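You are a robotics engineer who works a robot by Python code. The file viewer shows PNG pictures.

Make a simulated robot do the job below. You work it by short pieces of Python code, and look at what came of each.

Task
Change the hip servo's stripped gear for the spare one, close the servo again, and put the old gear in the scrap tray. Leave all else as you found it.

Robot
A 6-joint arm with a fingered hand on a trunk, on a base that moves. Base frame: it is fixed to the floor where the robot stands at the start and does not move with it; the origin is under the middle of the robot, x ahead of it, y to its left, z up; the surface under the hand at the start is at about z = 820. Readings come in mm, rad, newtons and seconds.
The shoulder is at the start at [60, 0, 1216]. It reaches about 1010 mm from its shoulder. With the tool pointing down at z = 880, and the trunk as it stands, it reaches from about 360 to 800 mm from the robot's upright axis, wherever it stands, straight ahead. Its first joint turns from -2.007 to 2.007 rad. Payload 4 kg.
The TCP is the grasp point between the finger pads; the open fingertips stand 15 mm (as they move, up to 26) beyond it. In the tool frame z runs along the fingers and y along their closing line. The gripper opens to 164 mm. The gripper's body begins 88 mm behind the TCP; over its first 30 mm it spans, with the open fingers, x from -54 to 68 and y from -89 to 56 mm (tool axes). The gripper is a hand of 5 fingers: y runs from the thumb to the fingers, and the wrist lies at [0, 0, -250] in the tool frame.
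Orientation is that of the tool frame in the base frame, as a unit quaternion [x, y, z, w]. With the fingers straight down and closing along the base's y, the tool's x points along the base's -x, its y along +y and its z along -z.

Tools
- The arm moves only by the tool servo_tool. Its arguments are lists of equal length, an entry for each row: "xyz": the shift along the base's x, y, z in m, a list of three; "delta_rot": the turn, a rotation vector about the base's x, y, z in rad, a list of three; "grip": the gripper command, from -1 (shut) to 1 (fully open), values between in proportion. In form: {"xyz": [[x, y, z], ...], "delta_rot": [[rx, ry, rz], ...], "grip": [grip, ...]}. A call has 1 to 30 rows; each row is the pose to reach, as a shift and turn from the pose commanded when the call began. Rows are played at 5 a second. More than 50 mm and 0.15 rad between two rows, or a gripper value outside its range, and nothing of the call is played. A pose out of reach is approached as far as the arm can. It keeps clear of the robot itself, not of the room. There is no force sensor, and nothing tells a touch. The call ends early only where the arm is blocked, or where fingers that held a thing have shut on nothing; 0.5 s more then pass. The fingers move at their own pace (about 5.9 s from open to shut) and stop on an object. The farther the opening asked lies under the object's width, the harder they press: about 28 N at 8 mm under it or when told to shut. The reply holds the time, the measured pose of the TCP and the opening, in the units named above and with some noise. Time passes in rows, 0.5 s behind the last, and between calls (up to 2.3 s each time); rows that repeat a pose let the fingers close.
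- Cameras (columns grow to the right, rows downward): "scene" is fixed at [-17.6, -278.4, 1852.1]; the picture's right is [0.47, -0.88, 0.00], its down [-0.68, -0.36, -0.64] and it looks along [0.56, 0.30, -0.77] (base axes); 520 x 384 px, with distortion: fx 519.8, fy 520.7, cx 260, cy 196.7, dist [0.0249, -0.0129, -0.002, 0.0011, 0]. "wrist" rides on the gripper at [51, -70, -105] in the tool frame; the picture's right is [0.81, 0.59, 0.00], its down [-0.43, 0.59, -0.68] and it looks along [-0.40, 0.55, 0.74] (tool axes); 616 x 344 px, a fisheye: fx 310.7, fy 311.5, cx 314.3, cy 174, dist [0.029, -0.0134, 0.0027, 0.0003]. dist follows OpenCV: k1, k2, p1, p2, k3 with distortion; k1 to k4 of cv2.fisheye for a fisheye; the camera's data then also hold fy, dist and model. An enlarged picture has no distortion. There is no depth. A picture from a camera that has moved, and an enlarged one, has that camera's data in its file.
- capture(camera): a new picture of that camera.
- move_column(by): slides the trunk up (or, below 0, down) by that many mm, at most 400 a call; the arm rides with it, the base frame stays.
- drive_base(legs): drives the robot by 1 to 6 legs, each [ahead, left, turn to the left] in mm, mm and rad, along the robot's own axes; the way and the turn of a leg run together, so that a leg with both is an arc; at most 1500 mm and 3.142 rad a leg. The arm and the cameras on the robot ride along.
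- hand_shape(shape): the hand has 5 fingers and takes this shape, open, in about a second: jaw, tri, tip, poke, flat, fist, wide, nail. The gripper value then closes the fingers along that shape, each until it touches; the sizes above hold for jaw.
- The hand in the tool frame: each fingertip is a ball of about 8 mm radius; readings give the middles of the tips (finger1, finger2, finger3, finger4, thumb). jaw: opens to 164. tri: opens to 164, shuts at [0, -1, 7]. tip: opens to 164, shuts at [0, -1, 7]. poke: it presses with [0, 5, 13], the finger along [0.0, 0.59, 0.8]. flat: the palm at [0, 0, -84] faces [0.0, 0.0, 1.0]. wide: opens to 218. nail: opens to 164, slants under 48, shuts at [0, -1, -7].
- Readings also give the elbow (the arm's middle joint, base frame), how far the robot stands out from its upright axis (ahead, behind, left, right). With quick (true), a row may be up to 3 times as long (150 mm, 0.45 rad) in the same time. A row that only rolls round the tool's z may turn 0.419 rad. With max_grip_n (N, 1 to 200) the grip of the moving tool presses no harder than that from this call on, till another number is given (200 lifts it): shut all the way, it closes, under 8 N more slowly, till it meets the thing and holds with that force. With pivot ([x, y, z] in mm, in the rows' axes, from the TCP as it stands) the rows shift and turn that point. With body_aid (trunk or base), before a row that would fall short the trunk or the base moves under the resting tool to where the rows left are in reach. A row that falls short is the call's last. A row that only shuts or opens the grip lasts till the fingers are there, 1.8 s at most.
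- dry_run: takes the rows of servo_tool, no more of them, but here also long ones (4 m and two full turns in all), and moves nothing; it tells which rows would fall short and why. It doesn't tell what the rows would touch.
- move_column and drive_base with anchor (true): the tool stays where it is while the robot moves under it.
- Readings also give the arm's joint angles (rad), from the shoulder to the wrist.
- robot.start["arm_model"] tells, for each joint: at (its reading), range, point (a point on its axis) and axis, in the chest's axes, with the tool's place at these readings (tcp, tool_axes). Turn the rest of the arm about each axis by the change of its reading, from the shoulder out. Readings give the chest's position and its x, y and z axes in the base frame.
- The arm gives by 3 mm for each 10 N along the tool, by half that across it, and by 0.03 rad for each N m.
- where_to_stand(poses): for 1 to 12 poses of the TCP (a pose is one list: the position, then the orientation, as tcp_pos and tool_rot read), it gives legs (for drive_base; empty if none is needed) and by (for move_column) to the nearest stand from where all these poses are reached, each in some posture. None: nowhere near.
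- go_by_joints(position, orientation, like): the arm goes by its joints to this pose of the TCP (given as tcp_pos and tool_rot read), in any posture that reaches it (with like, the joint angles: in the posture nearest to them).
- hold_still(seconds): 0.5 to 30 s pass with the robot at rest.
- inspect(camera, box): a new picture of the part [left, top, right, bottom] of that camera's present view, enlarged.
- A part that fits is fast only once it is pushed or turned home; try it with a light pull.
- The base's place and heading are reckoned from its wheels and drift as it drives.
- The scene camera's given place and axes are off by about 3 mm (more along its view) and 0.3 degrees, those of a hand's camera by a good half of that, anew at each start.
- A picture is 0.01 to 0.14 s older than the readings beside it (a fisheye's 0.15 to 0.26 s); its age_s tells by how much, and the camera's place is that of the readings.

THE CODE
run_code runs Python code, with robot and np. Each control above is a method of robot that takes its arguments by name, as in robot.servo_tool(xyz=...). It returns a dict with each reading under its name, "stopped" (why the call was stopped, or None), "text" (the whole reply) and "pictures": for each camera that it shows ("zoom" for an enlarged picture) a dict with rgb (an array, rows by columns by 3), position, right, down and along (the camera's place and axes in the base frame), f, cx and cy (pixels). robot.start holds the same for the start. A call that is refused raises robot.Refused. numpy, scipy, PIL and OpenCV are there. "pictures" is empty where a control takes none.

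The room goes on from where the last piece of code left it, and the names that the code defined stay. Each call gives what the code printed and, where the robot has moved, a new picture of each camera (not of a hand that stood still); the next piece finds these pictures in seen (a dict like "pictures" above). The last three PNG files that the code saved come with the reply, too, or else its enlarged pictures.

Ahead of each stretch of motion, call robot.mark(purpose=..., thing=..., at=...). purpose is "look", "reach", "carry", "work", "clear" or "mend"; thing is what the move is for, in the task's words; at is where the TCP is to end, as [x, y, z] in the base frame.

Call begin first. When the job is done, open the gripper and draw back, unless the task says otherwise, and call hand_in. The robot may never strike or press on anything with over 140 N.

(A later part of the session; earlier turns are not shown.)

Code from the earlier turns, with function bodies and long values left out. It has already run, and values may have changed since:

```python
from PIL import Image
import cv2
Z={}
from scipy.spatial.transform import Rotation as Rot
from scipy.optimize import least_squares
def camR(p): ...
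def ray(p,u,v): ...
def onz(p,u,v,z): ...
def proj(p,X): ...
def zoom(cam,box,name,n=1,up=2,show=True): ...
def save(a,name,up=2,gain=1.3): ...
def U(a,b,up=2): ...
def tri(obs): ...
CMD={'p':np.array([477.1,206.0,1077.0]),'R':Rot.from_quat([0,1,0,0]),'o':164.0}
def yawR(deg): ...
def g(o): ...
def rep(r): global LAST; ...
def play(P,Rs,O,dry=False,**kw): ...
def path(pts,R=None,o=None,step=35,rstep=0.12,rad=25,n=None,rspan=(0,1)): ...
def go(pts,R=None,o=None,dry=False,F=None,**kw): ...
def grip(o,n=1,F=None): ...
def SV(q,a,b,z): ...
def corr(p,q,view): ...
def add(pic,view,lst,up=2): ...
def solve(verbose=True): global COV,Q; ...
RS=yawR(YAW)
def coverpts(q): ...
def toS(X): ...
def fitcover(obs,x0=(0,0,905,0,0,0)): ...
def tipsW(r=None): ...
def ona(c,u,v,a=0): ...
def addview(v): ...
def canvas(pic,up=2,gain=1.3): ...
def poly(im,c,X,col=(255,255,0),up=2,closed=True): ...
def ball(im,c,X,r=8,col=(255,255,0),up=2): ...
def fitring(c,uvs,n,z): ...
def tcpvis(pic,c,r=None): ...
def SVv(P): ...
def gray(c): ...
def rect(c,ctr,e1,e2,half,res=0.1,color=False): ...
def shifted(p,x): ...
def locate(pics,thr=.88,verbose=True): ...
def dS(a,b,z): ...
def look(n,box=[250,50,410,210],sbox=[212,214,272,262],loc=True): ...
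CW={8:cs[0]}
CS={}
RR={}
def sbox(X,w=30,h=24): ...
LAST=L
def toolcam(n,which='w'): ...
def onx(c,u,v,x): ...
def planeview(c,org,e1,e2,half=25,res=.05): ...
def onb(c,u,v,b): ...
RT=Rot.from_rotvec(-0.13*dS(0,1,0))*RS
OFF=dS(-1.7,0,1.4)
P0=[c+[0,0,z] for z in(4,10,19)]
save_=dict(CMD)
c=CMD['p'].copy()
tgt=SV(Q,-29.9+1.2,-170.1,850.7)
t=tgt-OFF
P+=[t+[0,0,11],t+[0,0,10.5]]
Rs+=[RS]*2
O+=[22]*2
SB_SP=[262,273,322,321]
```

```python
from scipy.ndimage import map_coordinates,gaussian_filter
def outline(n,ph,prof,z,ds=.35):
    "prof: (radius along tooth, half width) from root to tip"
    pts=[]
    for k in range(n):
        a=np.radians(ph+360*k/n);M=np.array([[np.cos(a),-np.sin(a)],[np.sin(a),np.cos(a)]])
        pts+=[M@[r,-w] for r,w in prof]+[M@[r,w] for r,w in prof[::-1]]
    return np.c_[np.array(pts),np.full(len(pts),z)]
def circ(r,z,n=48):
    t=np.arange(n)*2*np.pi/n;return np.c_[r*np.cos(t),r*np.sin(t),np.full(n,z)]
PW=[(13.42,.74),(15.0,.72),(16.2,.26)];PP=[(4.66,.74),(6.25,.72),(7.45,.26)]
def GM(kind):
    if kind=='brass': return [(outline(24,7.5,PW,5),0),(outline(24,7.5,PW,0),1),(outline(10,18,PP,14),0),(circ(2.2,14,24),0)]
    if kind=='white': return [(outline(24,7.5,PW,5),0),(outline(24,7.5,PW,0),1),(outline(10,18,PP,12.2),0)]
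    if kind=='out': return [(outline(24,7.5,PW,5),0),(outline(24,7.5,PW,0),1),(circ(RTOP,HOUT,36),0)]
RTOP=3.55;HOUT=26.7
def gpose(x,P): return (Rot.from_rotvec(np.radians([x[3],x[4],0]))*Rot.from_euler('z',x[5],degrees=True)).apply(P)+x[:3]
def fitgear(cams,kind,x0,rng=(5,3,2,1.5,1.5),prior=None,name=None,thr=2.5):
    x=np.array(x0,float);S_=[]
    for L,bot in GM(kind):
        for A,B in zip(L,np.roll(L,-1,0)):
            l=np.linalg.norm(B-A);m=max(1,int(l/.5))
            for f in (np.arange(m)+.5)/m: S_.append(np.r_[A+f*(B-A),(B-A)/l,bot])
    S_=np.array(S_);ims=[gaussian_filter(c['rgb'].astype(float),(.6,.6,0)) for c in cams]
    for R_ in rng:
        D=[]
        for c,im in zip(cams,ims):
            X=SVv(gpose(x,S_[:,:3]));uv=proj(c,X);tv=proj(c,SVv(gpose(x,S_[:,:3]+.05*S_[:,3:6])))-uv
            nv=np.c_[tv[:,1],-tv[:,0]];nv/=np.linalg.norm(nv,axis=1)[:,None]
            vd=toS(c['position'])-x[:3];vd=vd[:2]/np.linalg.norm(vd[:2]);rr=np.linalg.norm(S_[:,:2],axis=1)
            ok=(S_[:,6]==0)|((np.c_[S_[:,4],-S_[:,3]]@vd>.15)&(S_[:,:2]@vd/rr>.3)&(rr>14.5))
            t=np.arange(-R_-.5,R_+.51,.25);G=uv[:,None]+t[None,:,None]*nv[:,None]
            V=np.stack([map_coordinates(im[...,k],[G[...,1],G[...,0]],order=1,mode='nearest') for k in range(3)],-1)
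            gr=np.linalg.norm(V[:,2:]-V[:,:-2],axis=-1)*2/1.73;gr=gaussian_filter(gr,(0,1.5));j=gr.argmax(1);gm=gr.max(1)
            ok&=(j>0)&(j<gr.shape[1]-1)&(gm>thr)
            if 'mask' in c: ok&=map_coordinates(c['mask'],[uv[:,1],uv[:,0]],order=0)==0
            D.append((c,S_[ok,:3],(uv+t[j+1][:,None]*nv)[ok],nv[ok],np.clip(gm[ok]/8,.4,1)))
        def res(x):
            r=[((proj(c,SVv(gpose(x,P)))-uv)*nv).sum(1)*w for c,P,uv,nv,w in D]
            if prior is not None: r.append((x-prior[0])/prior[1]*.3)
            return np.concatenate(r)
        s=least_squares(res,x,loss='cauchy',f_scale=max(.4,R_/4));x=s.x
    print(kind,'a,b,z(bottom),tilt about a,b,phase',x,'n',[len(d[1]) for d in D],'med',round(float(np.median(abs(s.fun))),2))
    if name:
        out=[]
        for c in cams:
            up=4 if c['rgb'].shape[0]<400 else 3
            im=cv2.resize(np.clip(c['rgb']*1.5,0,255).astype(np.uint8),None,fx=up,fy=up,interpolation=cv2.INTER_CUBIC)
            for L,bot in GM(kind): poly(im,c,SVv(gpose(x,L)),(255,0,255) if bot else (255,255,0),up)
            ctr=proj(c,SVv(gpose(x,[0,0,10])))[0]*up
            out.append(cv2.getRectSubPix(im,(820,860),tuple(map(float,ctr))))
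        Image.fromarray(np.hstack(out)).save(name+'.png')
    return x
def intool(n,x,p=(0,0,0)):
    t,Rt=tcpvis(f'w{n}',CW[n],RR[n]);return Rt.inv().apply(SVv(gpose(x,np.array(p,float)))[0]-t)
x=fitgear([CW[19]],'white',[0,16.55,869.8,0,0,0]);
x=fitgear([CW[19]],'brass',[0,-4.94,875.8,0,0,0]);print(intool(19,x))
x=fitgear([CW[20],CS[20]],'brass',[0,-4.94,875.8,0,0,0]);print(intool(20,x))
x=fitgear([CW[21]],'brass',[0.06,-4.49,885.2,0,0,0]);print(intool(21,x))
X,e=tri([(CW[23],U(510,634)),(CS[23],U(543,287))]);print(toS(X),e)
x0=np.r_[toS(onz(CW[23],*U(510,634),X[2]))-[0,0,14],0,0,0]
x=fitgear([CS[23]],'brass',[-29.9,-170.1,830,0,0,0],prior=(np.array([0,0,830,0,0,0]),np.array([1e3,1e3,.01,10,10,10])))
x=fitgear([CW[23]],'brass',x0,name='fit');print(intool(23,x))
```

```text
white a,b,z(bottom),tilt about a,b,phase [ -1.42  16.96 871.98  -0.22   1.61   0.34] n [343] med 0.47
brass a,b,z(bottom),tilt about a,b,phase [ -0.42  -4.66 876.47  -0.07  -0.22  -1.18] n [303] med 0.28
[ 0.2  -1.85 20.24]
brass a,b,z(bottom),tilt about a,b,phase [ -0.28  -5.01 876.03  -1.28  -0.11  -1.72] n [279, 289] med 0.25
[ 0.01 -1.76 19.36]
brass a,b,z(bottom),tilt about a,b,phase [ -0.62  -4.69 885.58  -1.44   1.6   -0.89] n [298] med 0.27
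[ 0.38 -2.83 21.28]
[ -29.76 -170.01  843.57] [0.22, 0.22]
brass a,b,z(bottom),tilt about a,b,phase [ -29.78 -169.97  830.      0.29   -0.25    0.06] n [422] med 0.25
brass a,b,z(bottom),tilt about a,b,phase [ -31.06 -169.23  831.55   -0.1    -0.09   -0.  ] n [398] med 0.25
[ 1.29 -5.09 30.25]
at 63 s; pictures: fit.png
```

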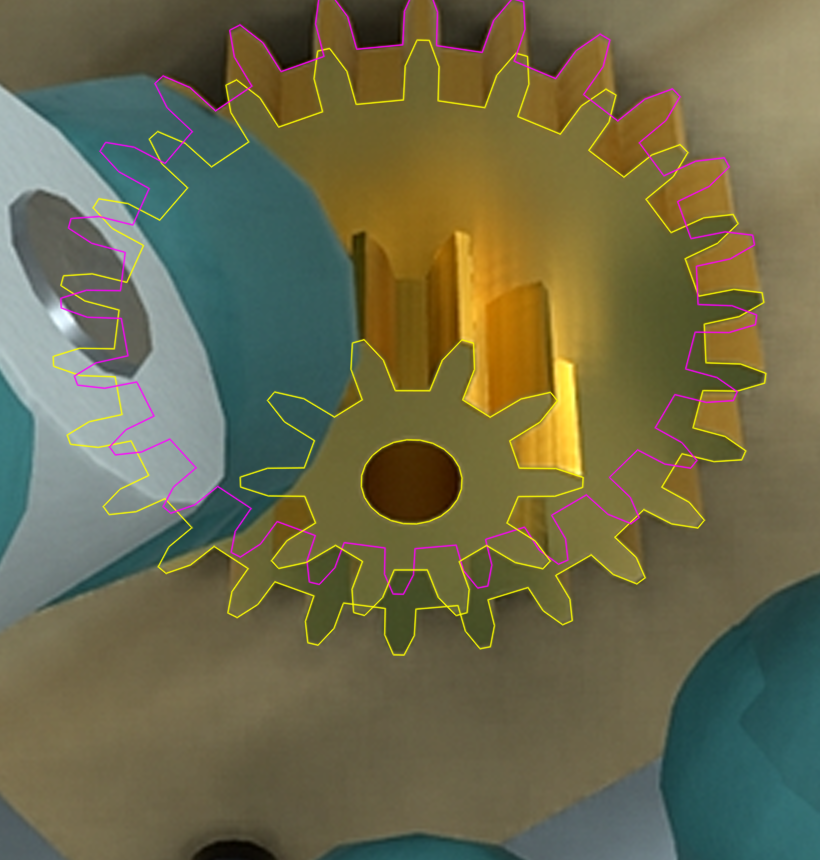

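```python
XSP=x.copy()
c=CMD['p'].copy();t=c+dS(-2.6,0.9,-9.5)
play([c+(t-c)*f for f in([.6,.6,.3],[1,1,.65],[1,1,.9],[1,1,1])],[RS]*4,[22]*4)
look(24,sbox=SB_SP,loc=False)
x=fitgear([CW[24]],'brass',XSP,rng=(8,5,3,2,1.5,1.5),name='fit');print(intool(24,x))
```

```text
t 64.0 stop None cmd [528.92 -71.64 850.3 ] tcp [529.6, -72.3, 852.5] d [ 0.68 -0.66  2.2 ] drot(mrad) [0.   0.   3.11] open 22.6
  tips [[113.5, -36.8, -10.6], [11.1, 15.2, 6.7], [-12.1, 16.4, 5.8], [-111.4, -36.1, -11.4], [-0.4, -19.6, 6.7]] chest [2.0, 0.8, 1216.1]
brass a,b,z(bottom),tilt about a,b,phase [ -32.89 -168.19  834.36    0.31   -0.12   -1.39] n [110] med 0.41
[ 1.57 -4.06 18.14]
at 64 s; pictures: scene, wrist, w24.png, s24.png, fit.png
```

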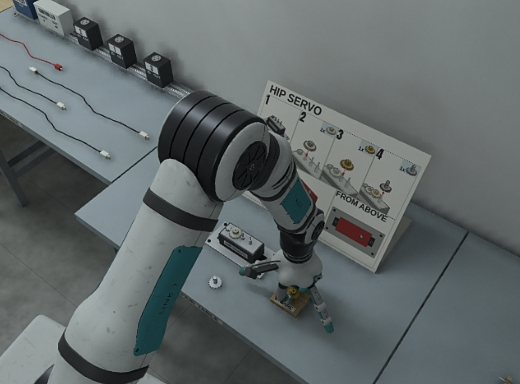

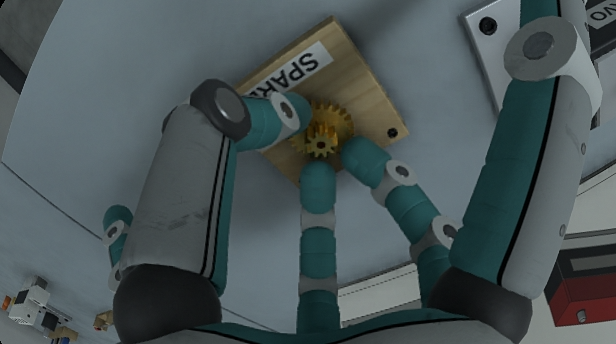

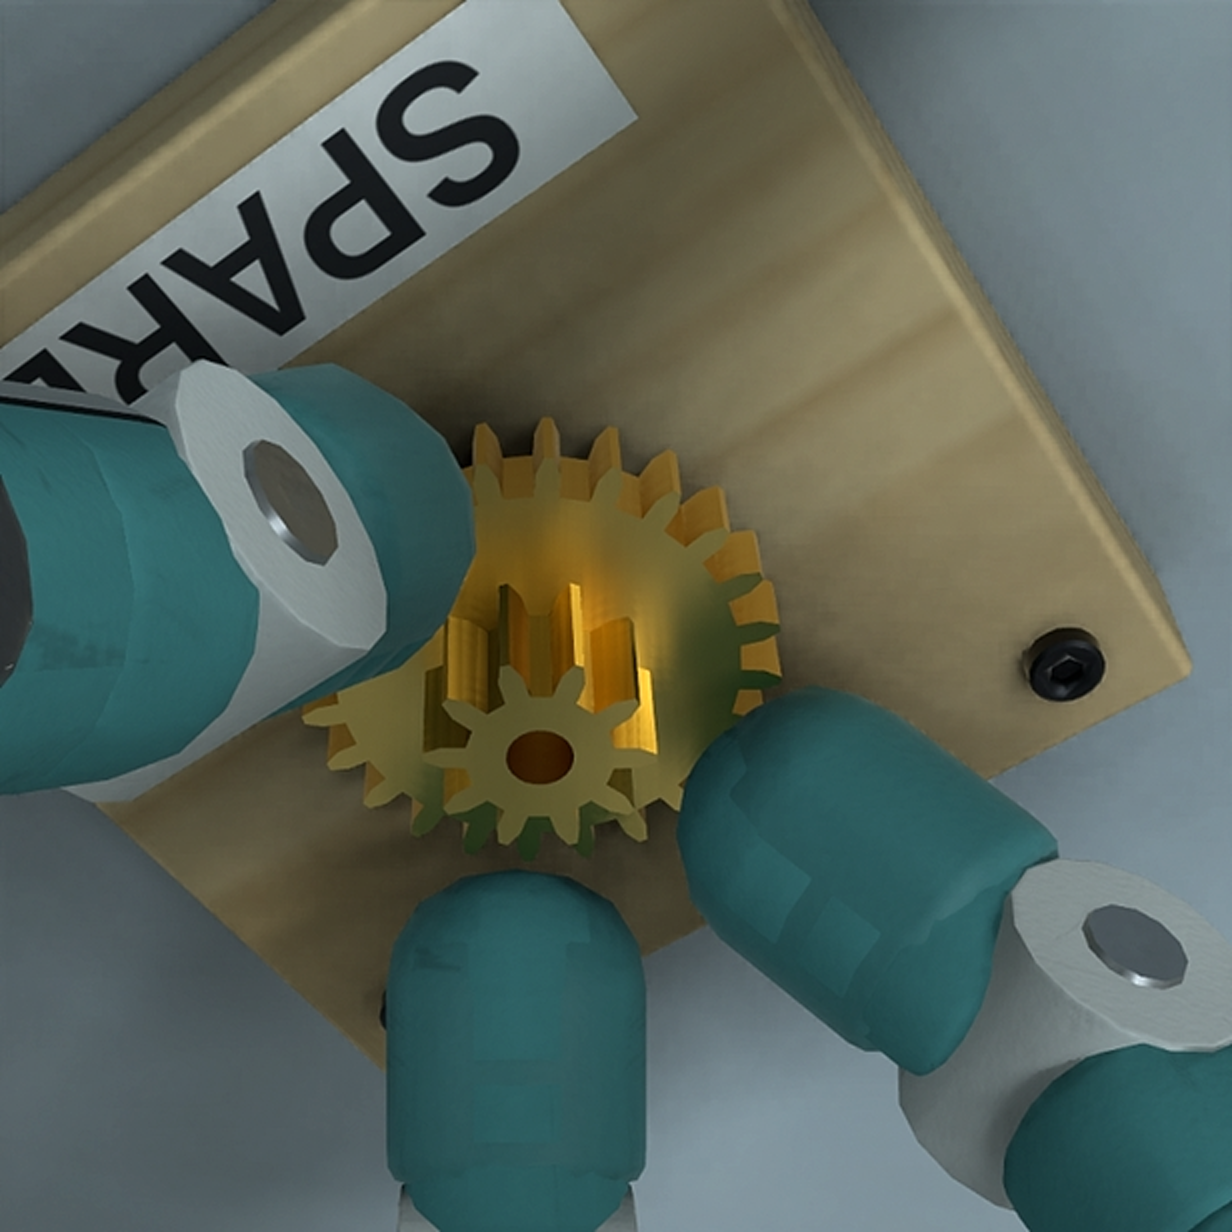

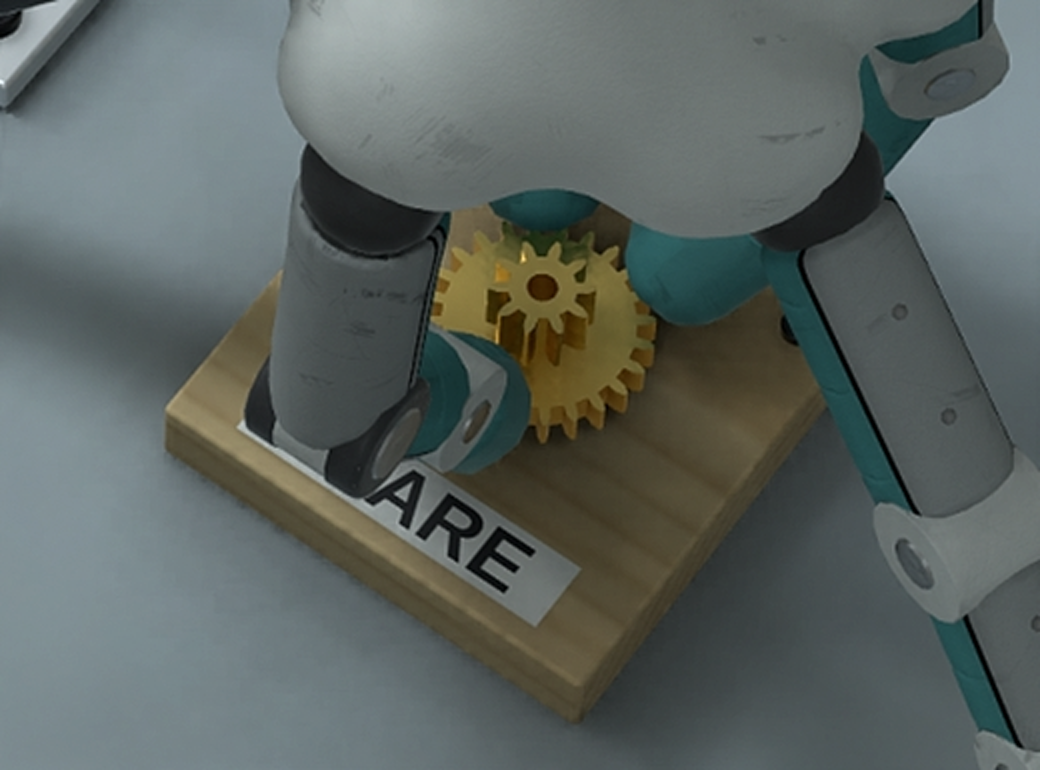

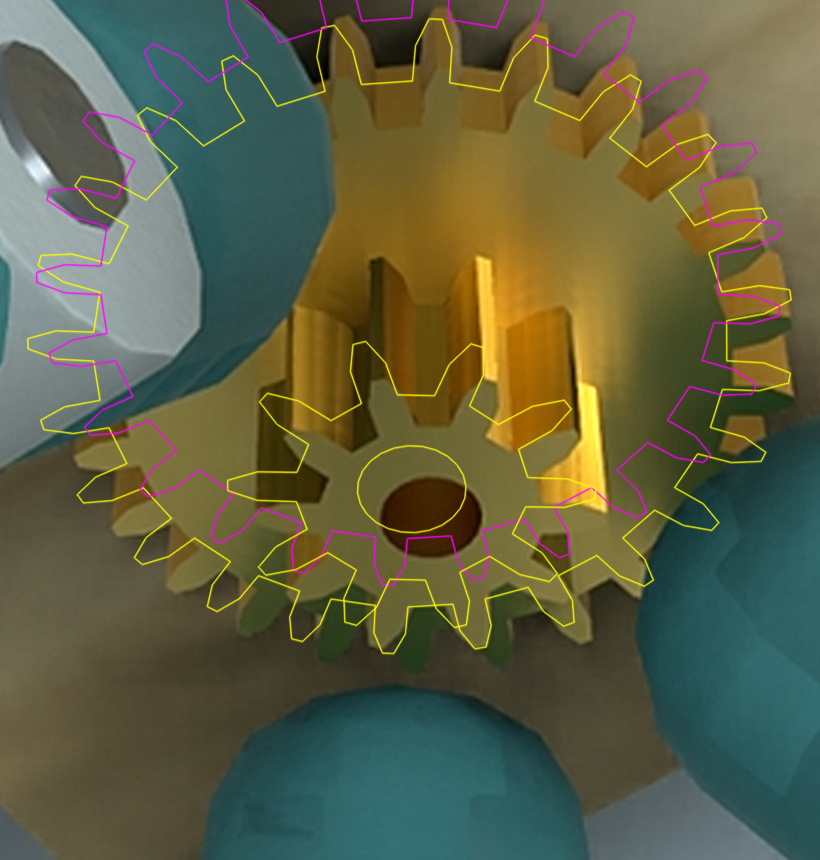

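```python
x0=np.r_[toS(onz(CW[24],*U(540,757),XSP[2]+14))-[0,0,14],0,0,0]
x=fitgear([CW[24]],'brass',x0,rng=(3,2,1.5,1.5));print(intool(24,x))
```

```text
brass a,b,z(bottom),tilt about a,b,phase [ -29.1  -169.92  831.03   -0.11   -0.19   -0.12] n [405] med 0.26
[-0.17 -0.27 21.47]
at 64 s; pictures: none, as the robot has not moved
```

```python
grip(0,n=2,F=10)
look(25,sbox=SB_SP,loc=False)
def bore(c,guess=(535,745)):
    g_=gaussian_filter(c['rgb'][...,1].astype(float),1);u,v=[int(k/2) for k in guess];best=None
    t=np.linspace(0,2*np.pi,40,endpoint=False)
    for du in range(-30,31):
        for dv in range(-30,31):
            f=lambda s:map_coordinates(g_,[v+dv+13.2*s*np.sin(t),u+du+16.7*s*np.cos(t)],order=1)
            sc=np.percentile(f(1.25)-f(.75),20)
            if best is None or sc>best[0]: best=(sc,u+du,v+dv)
    return best[1:]
def fitbrass(n,both=False,name='fit',ph=0):
    zt_=tcpvis(f'w{n}',CW[n],RR[n])[0][2]-7.3
    x0=np.r_[toS(onz(CW[n],*bore(CW[n]),zt_))-[0,0,14],0,0,ph]
    x=fitgear([CW[n]],'brass',x0,rng=(4,3,2,2,1.5,1.5),name=name);print('in tool',intool(n,x))
    if both: x=fitgear([CW[n],CS[n]],'brass',x,rng=(3,2,2,1.5,1.5),name=name);print('in tool',intool(n,x))
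    return x
x=fitbrass(25)
```

```text
t 65.5 stop None cmd [528.92 -71.64 850.3 ] tcp [529.7, -72.1, 852.9] d [ 0.78 -0.46  2.6 ] drot(mrad) [ 2.6  -3.04  3.11] open 14.2
  tips [[99.2, -32.5, -0.6], [9.9, 12.4, 7.0], [-10.0, 12.7, 7.2], [-98.4, -31.2, -0.4], [0.2, -16.1, 7.3]] chest [2.0, 0.9, 1216.2]
brass a,b,z(bottom),tilt about a,b,phase [ -30.72 -170.72  831.95   -0.46    0.19    0.04] n [346] med 0.26
in tool [-1.24 -2.03 20.94]
at 66 s; pictures: scene, wrist, w25.png, s25.png, fit.png
```

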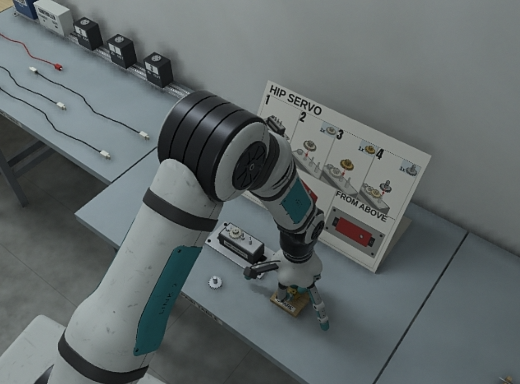

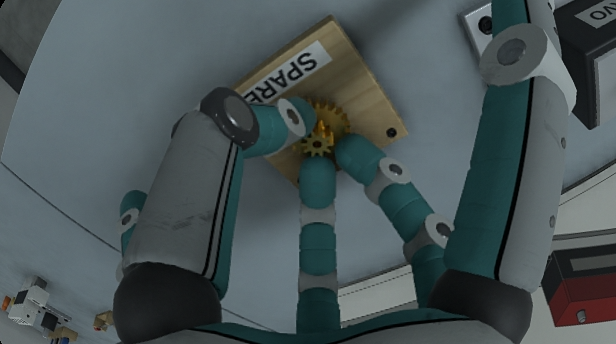

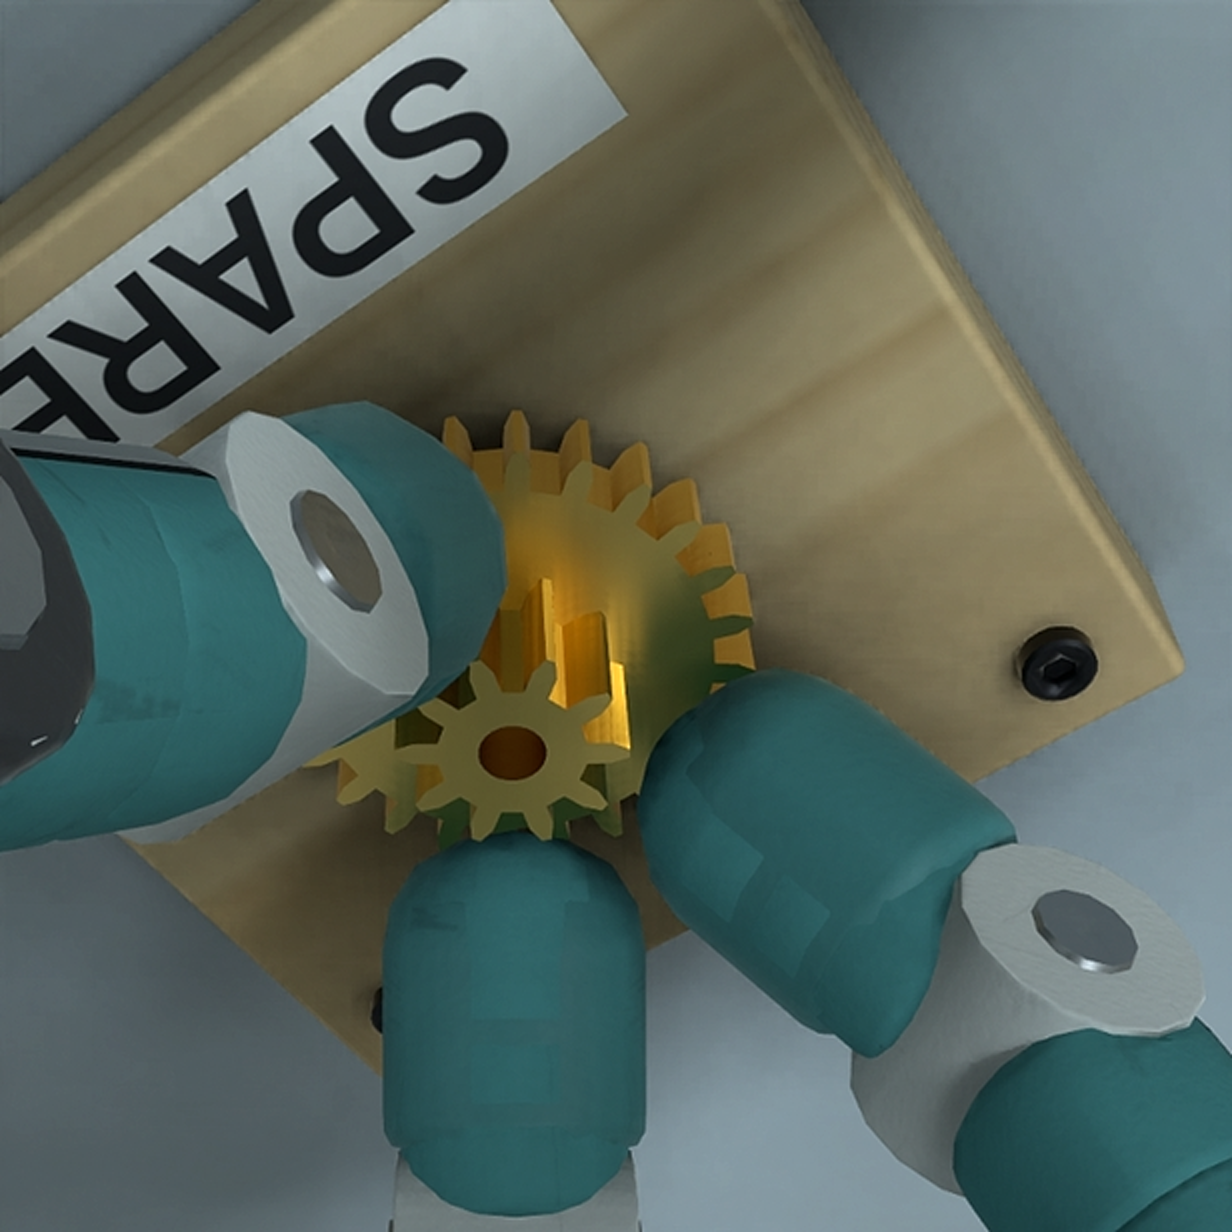

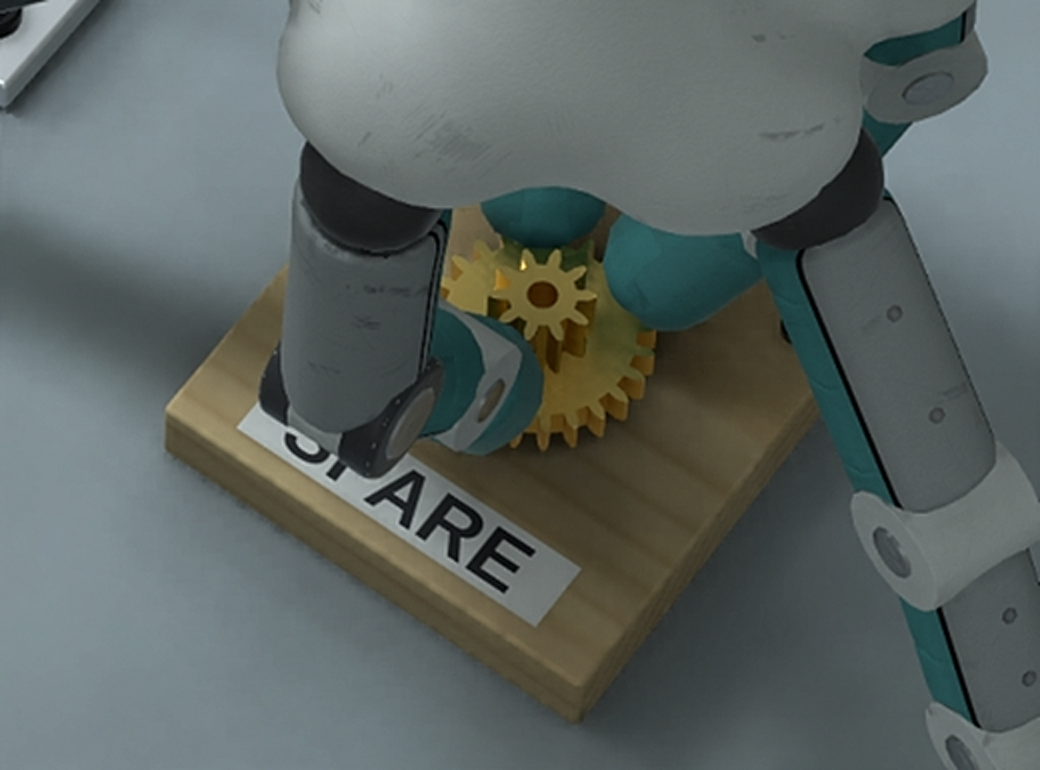

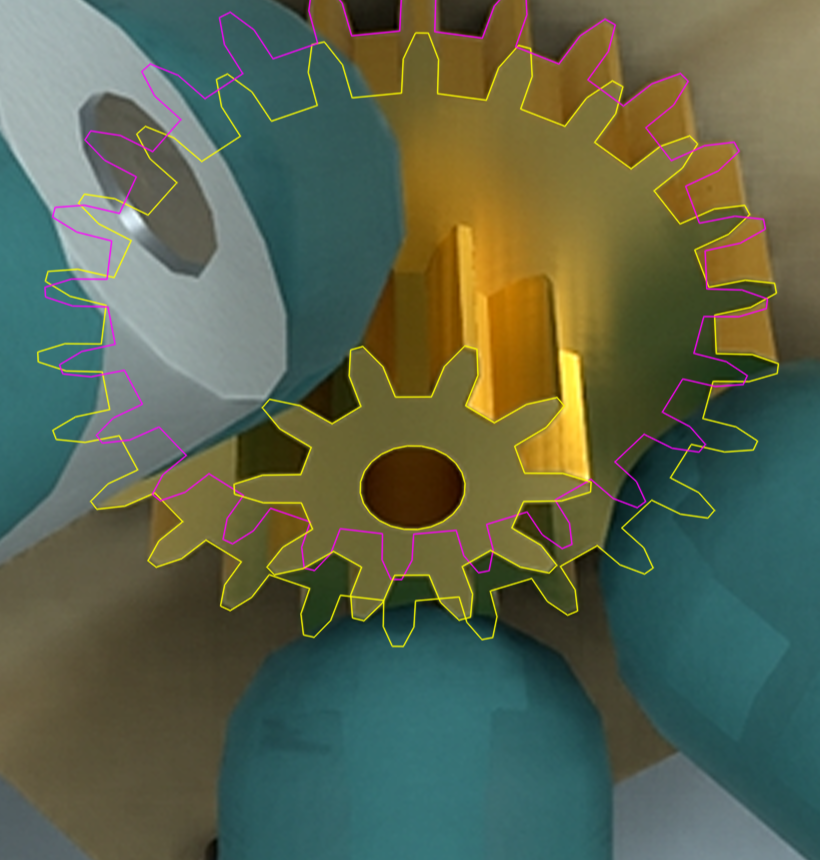

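```python
c=CMD['p'].copy()
robot.mark(purpose='carry',thing="the spare gear",at=SV(Q,2,Q['b2'],897).round(1).tolist())
zs_=(.8,1.6,2.6,3.8,5,5.5)
play([c+[0,0,z] for z in zs_],[RS]*len(zs_),[0]*len(zs_))
look(26,sbox=SB_SP,loc=False)
x=fitbrass(26,name=None)
```

```text
t 66.9 stop None cmd [528.92 -71.64 855.8 ] tcp [528.8, -71.8, 856.2] d [-0.12 -0.16  0.4 ] drot(mrad) [0.   0.   3.11] open 14.2
  tips [[90.1, -29.7, 4.8], [9.9, 12.4, 7.0], [-10.0, 12.7, 7.2], [-89.1, -29.6, 5.4], [0.2, -16.1, 7.3]] chest [2.0, 0.9, 1216.2]
brass a,b,z(bottom),tilt about a,b,phase [ -33.11 -170.75  836.59   -0.71    0.5     0.06] n [347] med 0.26
in tool [-1.36 -3.42 19.61]
at 67 s; pictures: scene, wrist, w26.png, s26.png
```

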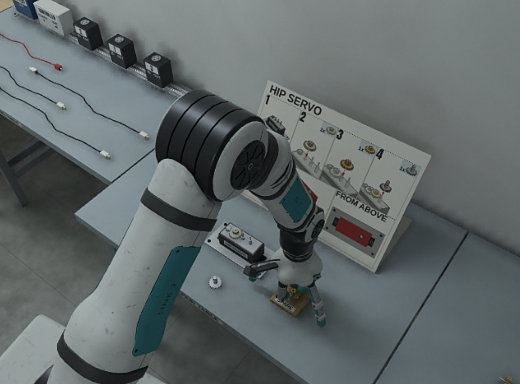

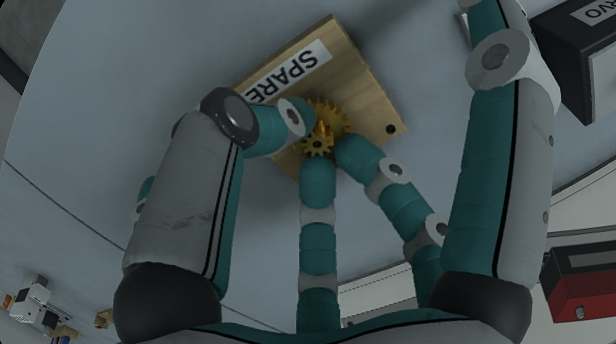

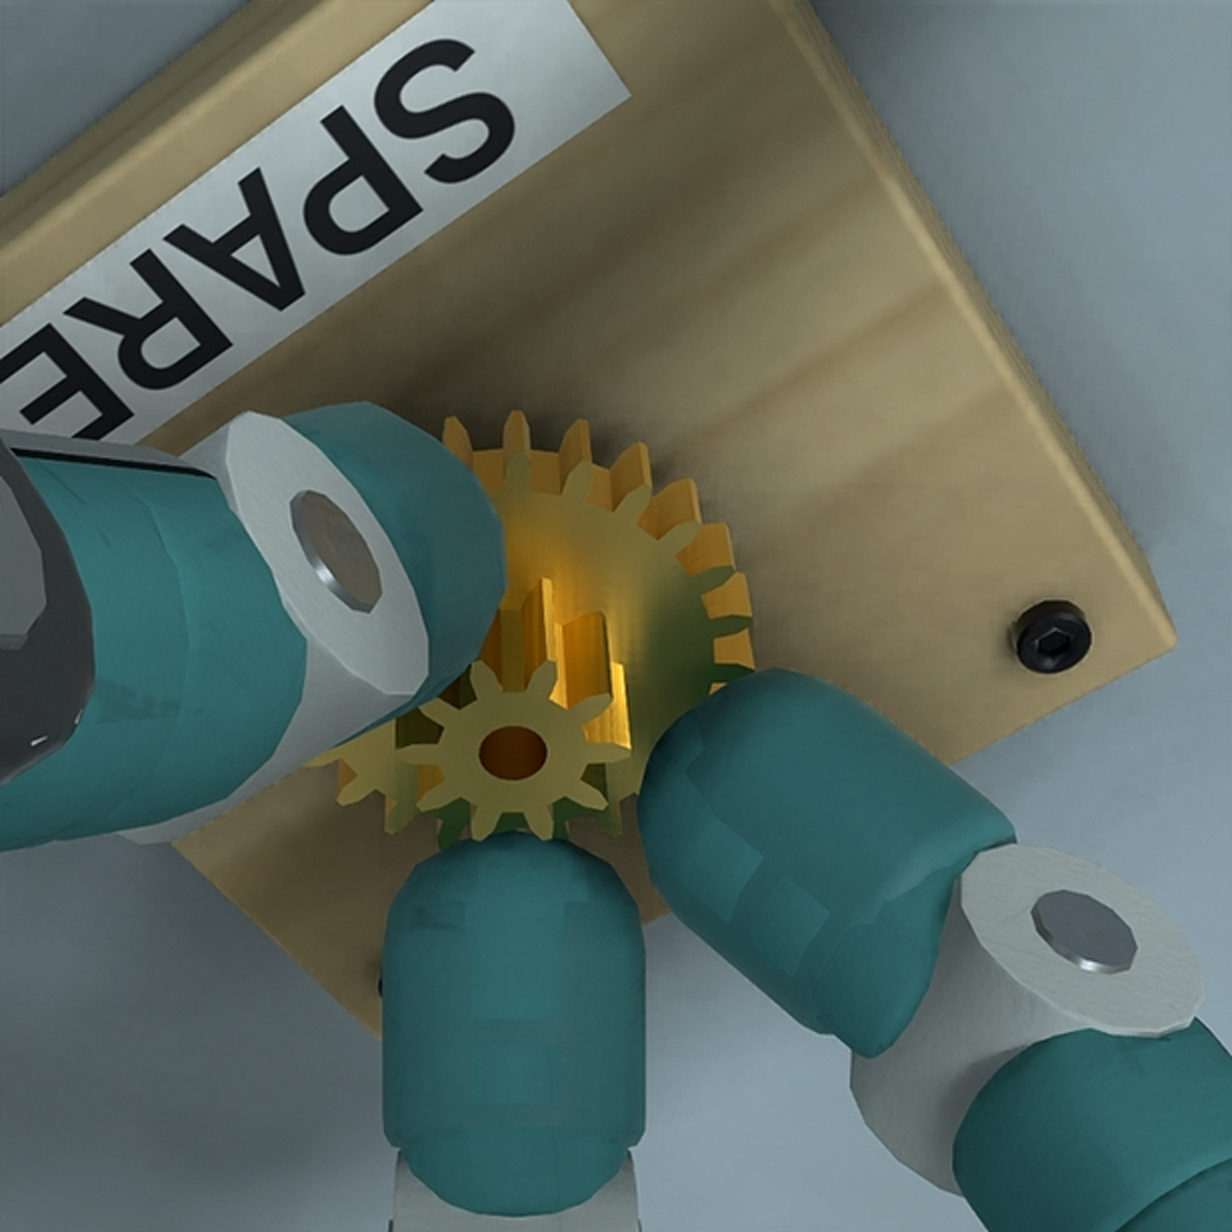

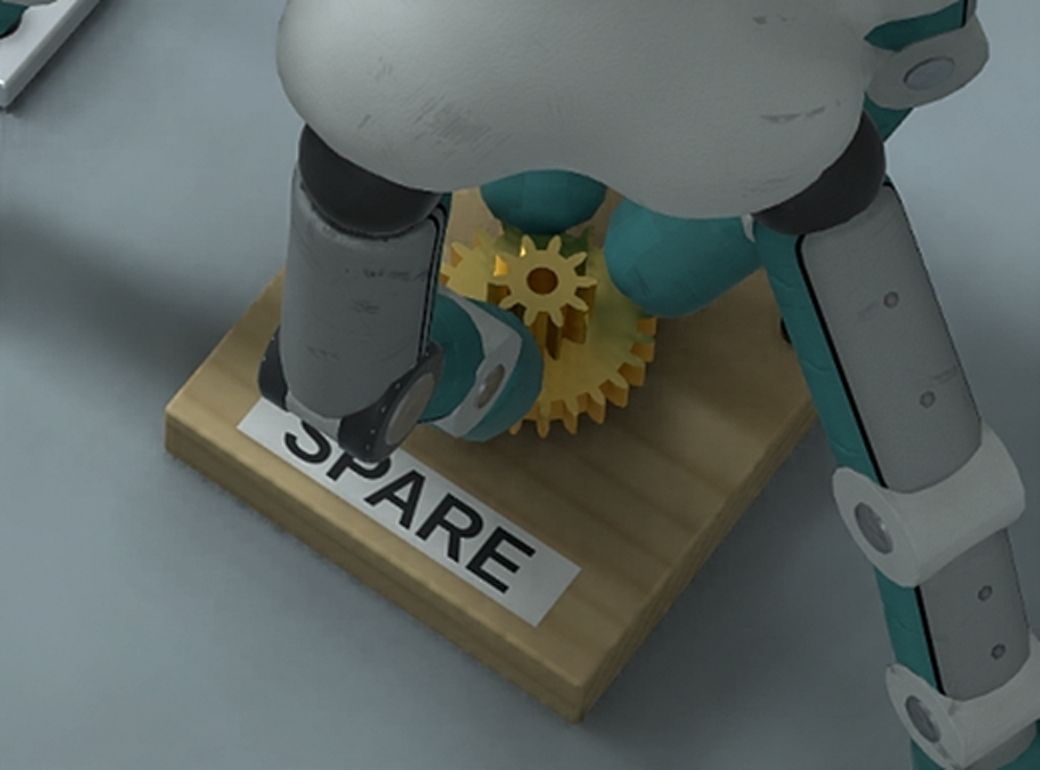

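```python
TC=[]
for n in RR:
    r=RR[n];p=Z[f'w{n}'];Rt=Rot.from_quat(r['tool_rot']);c0=corr(p,Q,'none')
    TC.append(camR(c0)@(np.array(r['tcp_pos'])-c0['position']))
    print(n,Rt.inv().apply(p['position']-r['tcp_pos']),TC[-1],p['age_s'],Z[f's{n}']['age_s'])
xs=fitgear([CS[26]],'brass',np.r_[toS(onz(CS[26],*U(543,279),849))-[0,0,14],0,0,0],prior=(np.array([0,0,835,0,0,0]),np.array([1e3,1e3,.01,10,10,10])))
cw=dict(CW[26]);cw['position']=cw['position']+SVv(xs[:3])[0]-SVv(x[:3]+[.45,-.3,-.65])[0]
sil={'f2':([(640,790),(650,745),(680,715),(722,688),(760,672),(790,668),(650,870),(642,830)],[(482,190),(495,215),(520,230),(552,234),(580,226),(603,205),(606,190)]),
'f3':([(384,940),(390,900),(412,866),(445,848),(480,835),(515,831),(560,840),(600,858),(628,885),(641,925)],[(625,201),(609,225),(604,255),(610,280),(630,303),(660,316),(695,315)]),
'th':([(320,405),(364,402),(420,430),(460,463),(490,497),(503,530),(506,590),(490,630),(465,668)],[(490,315),(520,330),(537,350),(543,375),(535,405),(510,432),(475,442),(445,434)])}
for k,(a,b) in sil.items():
    rays=[ray(cw,*U(*q)) for q in a]+[ray(CS[26],*U(*q)) for q in b]
    s=least_squares(lambda y:[np.linalg.norm(np.cross(y[:3]-o,d))-y[3] for o,d in rays],np.r_[tri([(cw,U(*np.mean(a,0))),(CS[26],U(*np.mean(b,0)))])[0],8])
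    d=toS(s.x[:3])-xs[:3];print(k,d,'r',np.hypot(*d[:2]),'ball',s.x[3],s.fun)
```

```text
9 [  49.06  -69.61 -103.35] [  2.14  -7.33 133.52] 0.168 0.039
10 [  47.35  -69.53 -104.35] [  3.73  -8.84 133.52] 0.175 0.046
11 [  48.05  -69.55 -105.75] [  3.16  -9.39 134.84] 0.153 0.023
12 [  48.53  -69.12 -104.85] [  2.37  -8.89 134.13] 0.169 0.04
13 [  48.67  -69.28 -104.78] [  2.38  -8.89 134.21] 0.174 0.045
14 [  48.57  -69.26 -104.78] [  2.45  -8.93 134.17] 0.178 0.015
15 [  49.6   -69.13 -103.89] [  1.47  -7.87 133.85] 0.181 0.018
16 [  48.37  -69.5  -105.45] [  2.99  -9.01 134.72] 0.169 0.039
17 [  50.45  -69.74 -105.96] [  1.24  -8.38 136.06] 0.175 0.046
18 [  48.77  -70.51 -103.48] [  3.25  -7.28 133.97] 0.171 0.042
19 [  48.68  -69.45 -104.45] [  2.83  -8.4  134.07] 0.178 0.016
20 [  48.84  -69.68 -106.35] [  2.53  -9.57 135.66] 0.152 0.022
21 [  48.72  -71.07 -104.35] [  3.41  -7.35 134.91] 0.158 0.029
22 [  49.75  -70.38 -103.53] [  1.71  -6.99 134.33] 0.176 0.047
23 [  49.49  -72.25 -104.9 ] [  3.29  -6.79 136.26] 0.165 0.036
24 [  48.48  -70.98 -104.2 ] [  3.43  -7.73 134.63] 0.17 0.04
25 [  48.78  -70.8  -104.24] [  3.38  -7.72 134.68] 0.176 0.046
26 [  48.39  -72.18 -105.7 ] [  4.29  -7.88 136.37] 0.181 0.018
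brass a,b,z(bottom),tilt about a,b,phase [ -31.59 -170.91  835.     -0.15    0.45    0.2 ] n [353] med 0.25
f2 [15.89 10.58 11.68] r 19.088289894298153 ball 9.252120188371222 [ 0.08  0.41 -0.02 -0.18  0.08  0.24  0.06 -0.12 -0.18  0.07 -0.2  -0.26
 -0.01  0.26 -0.22]
f3 [ 15.69 -10.97  12.59] r 19.14367767526281 ball 9.294753586179516 [-0.31  0.17  0.28 -0.16 -0.25 -0.25 -0.24  0.12  0.33 -0.01 -0.19 -0.08
  0.11  0.28  0.11 -0.03  0.13]
th [-15.59  -0.29  10.75] r 15.592299385254902 ball 8.876983394345665 [ 0.16  0.15 -0.48 -0.49 -0.01  0.19  0.47  0.4   0.55 -0.66 -0.46 -0.05
  0.08 -0.08 -0.07  0.1   0.19]
at 67 s; pictures: none, as the robot has not moved
```

```python
TC0=np.array([2.6,-8.4,134.3])
def tcpvis(pic,c,r=None):
    r=r or LAST
    c0=corr(Z[pic],Q,'none');Rr=camR(c).T@camR(c0)
    return c['position']+camR(c).T@TC0,Rot.from_matrix(Rr)*Rot.from_quat(r['tool_rot'])
c=CMD['p'].copy();t=SV(Q,2.0,-3.8,915.0)
P,Rs,O=path([[c[0],c[1],942],[t[0],t[1],942],t+[0,0,6]],rad=35,step=26)
P+=[t+[0,0,2.5],t+[0,0,.5],t];Rs+=[RS]*3;O+=[0]*3
print(np.array([toS(p) for p in P]))
play(P,Rs,O)
look(27)
x=fitbrass(27,both=True)
```

```text
[[ -29.6  -169.2   860.58]
 [ -29.6  -169.2   874.91]
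 [ -29.6  -169.2   898.04]
 [ -29.16 -166.89  922.63]
 [ -25.99 -150.33  939.6 ]
 [ -21.38 -126.17  942.  ]
 [ -16.72 -101.77  942.  ]
 [ -12.05  -77.37  942.  ]
 [  -7.39  -52.96  942.  ]
 [  -2.73  -28.56  942.  ]
 [   1.49   -6.47  939.42]
 [   2.     -3.8   925.78]
 [   2.     -3.8   921.  ]
 [   2.     -3.8   917.5 ]
 [   2.     -3.8   915.5 ]
 [   2.     -3.8   915.  ]]
t 70.4 stop None cmd [586.39  86.64 915.  ] tcp [584.5, 87.7, 916.0] d [-1.89  1.06  1.  ] drot(mrad) [0.   0.   3.11] open 14.2
  tips [[90.1, -29.7, 4.8], [9.9, 12.4, 7.0], [-10.0, 12.7, 7.2], [-89.1, -29.6, 5.4], [0.2, -16.1, 7.3]] chest [1.5, 0.8, 1215.0]
tcp by sight [  0.49  -3.06 916.53] read [ -0.03  -3.06 916.  ] cmd [  2.   -3.8 915. ]
brass a,b,z(bottom),tilt about a,b,phase [ -0.44  -4.05 895.72  -0.57   0.56   0.1 ] n [348] med 0.27
in tool [-1.04 -0.96 20.81]
brass a,b,z(bottom),tilt about a,b,phase [ -0.06  -4.29 895.11  -0.65   0.38   0.09] n [340, 172] med 0.43
in tool [-1.29 -0.59 21.42]
at 70 s; pictures: scene, wrist, w27.png, s27.png, fit.png
```

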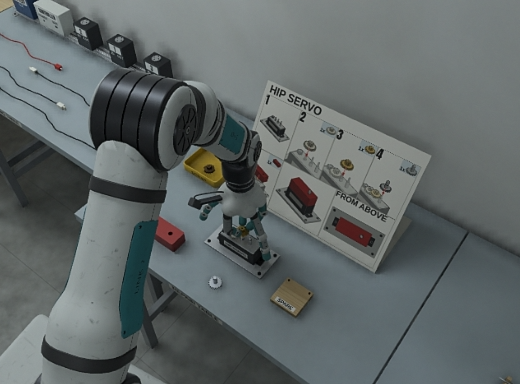

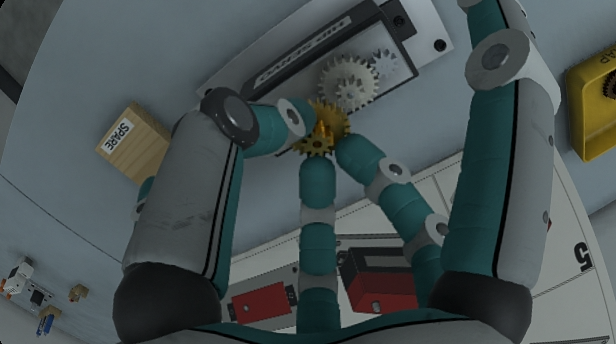

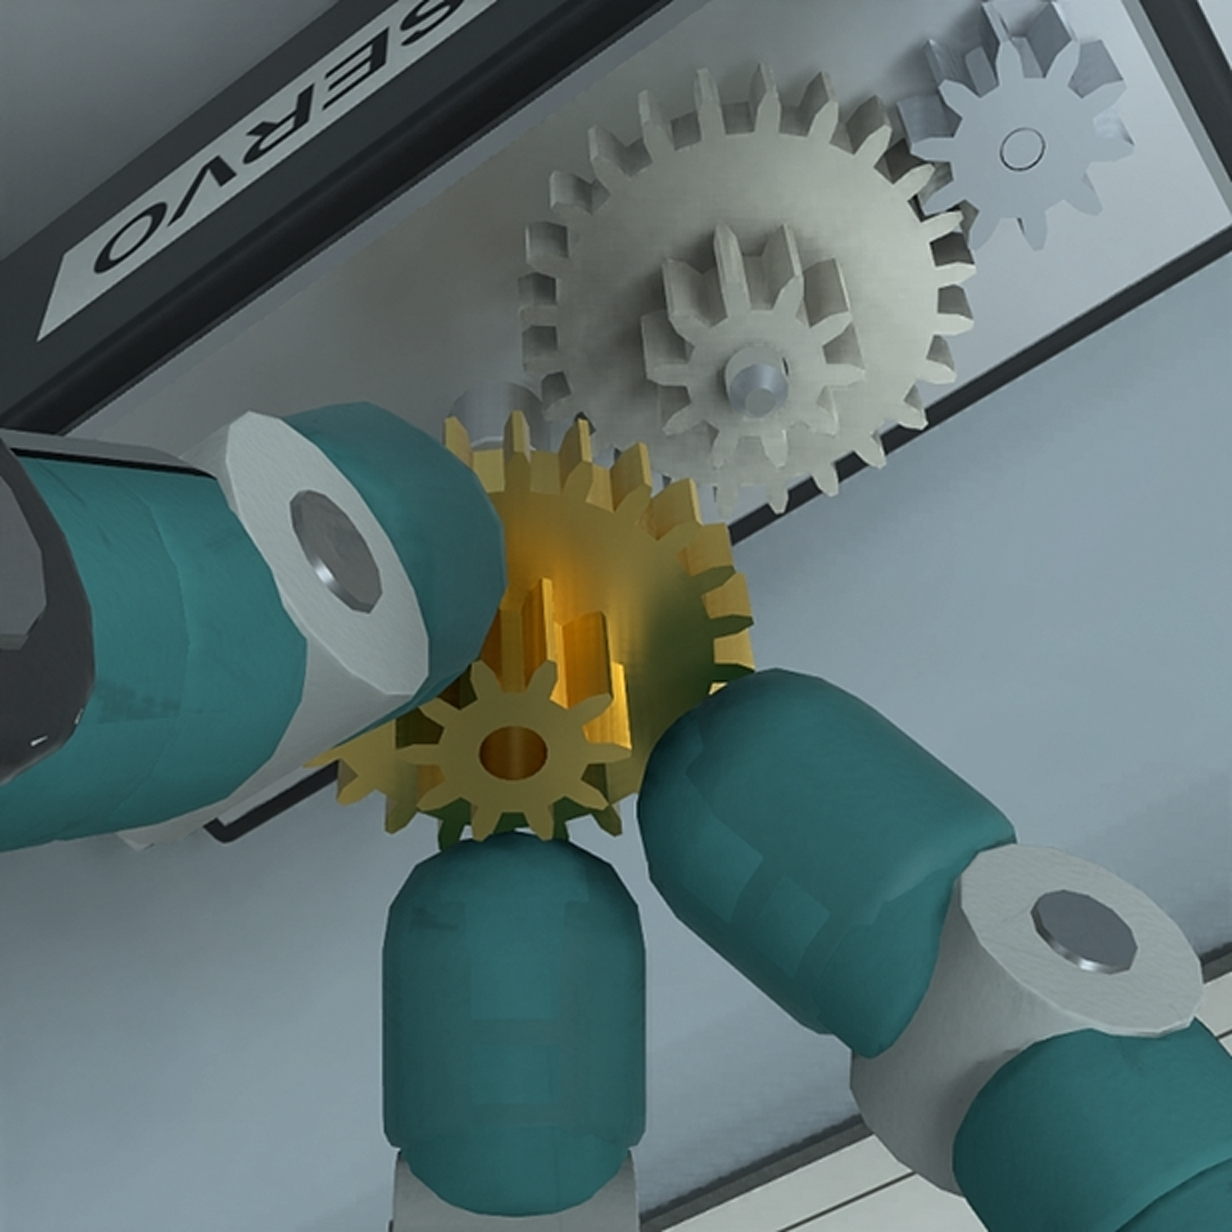

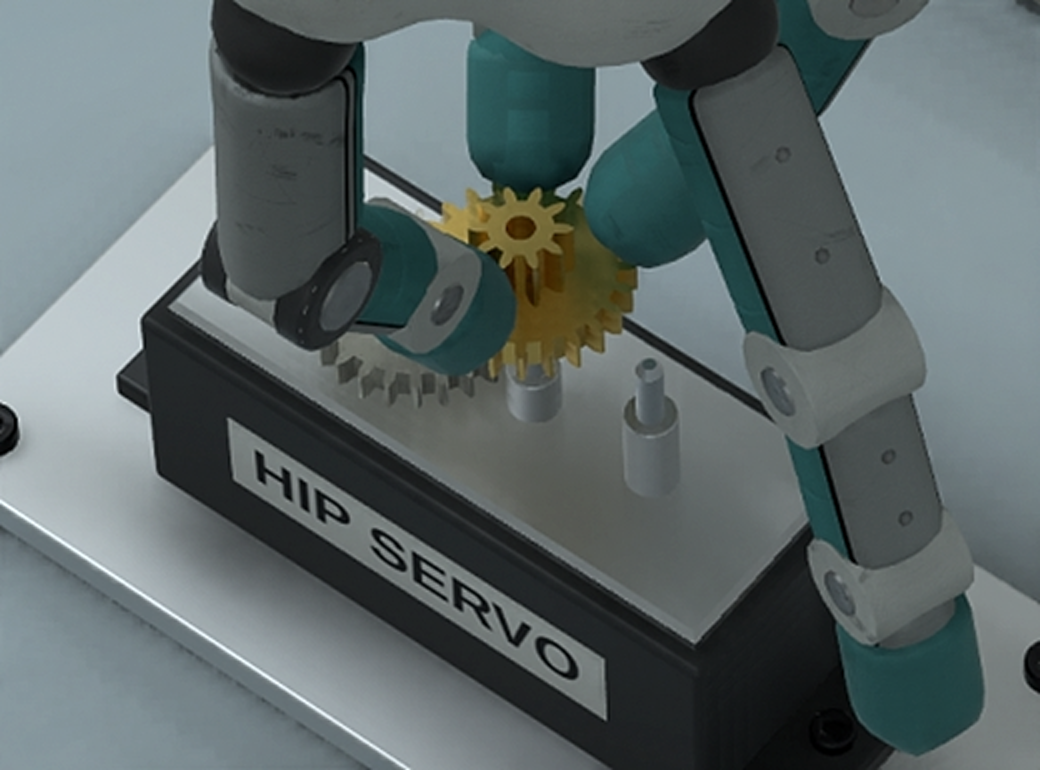

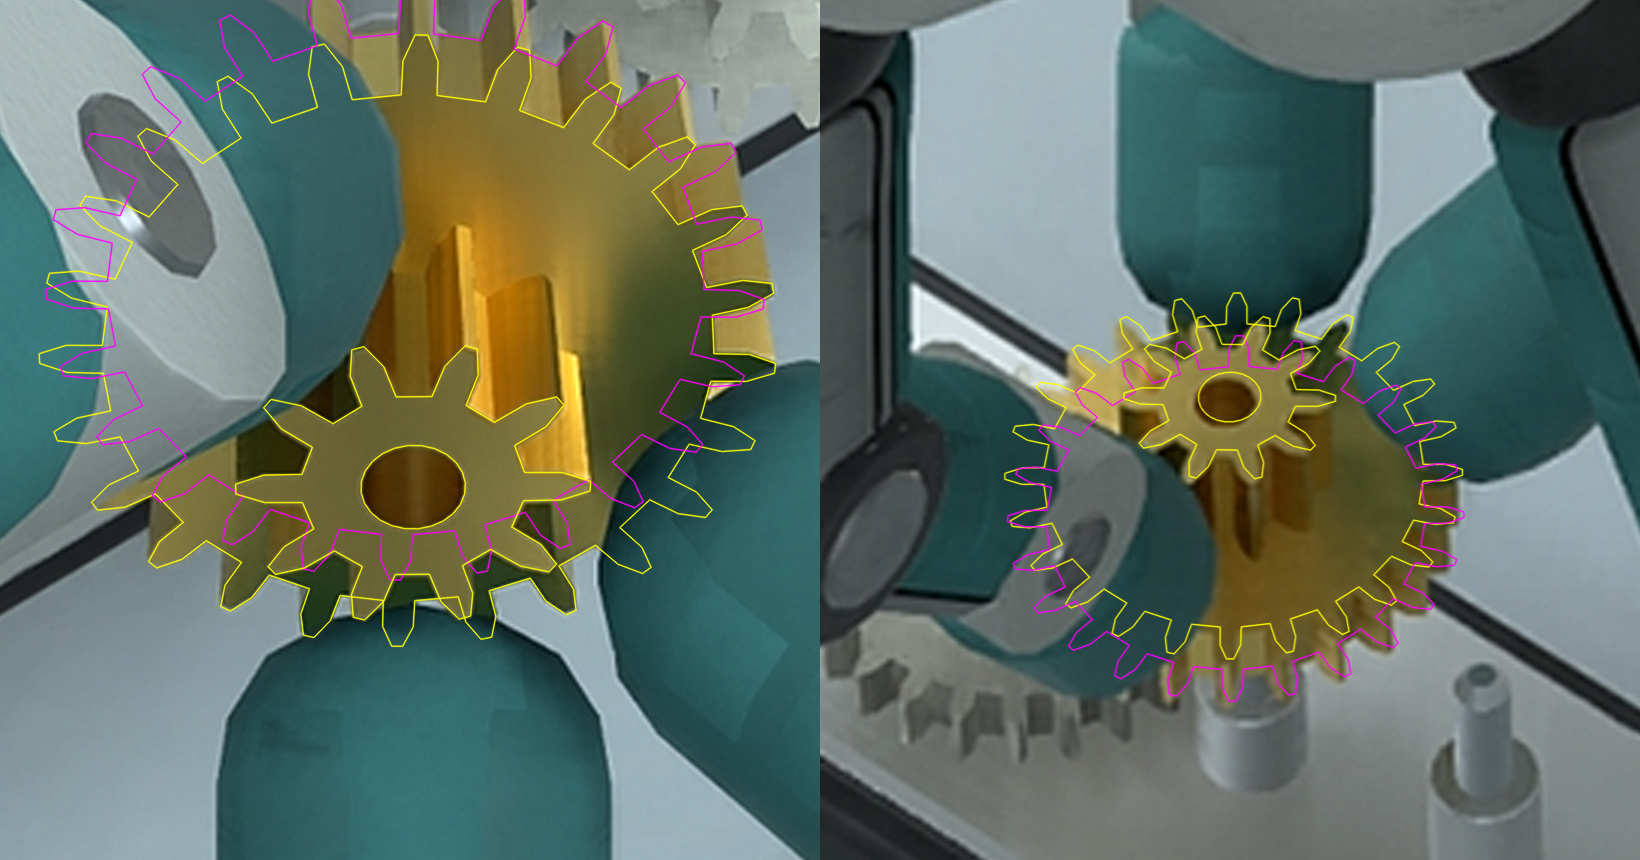

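```python
c=CMD['p'].copy();t=c+dS(0.2,-0.8,-2.0)
play([c+(t-c)*f for f in(.5,.85,1)],[RS]*3,[0]*3)
look(28)
def scenefit(n,x,kind='brass'):
    xs=fitgear([CS[n]],kind,x,rng=(4,3,2,1.5,1.5),prior=(x,np.array([1e3,1e3,.01,.02,.02,.02])));return xs
x=fitbrass(28,name=None);x[:3]+=[.38,-.25,-.6];print(x);xs=scenefit(28,x)
```

```text
t 71.5 stop None cmd [586.46  85.82 913.  ] tcp [585.8, 85.5, 913.7] d [-0.66 -0.32  0.7 ] drot(mrad) [0.   0.   3.11] open 14.2
  tips [[90.1, -29.7, 4.8], [9.9, 12.4, 7.0], [-10.0, 12.7, 7.2], [-89.1, -29.6, 5.4], [0.2, -16.1, 7.3]] chest [1.5, 0.9, 1215.1]
tcp by sight [  0.7   -3.69 914.21] read [  1.6   -5.02 913.7 ] cmd [  2.2  -4.6 913. ]
brass a,b,z(bottom),tilt about a,b,phase [ -0.2   -4.68 893.4   -0.6    0.45   0.12] n [355] med 0.3
in tool [-1.07 -0.96 20.8 ]
[  0.18  -4.93 892.8   -0.6    0.45   0.12]
brass a,b,z(bottom),tilt about a,b,phase [ -0.74  -4.99 892.8   -0.59   0.45   0.11] n [335] med 0.24
at 71 s; pictures: scene, wrist, w28.png, s28.png
```

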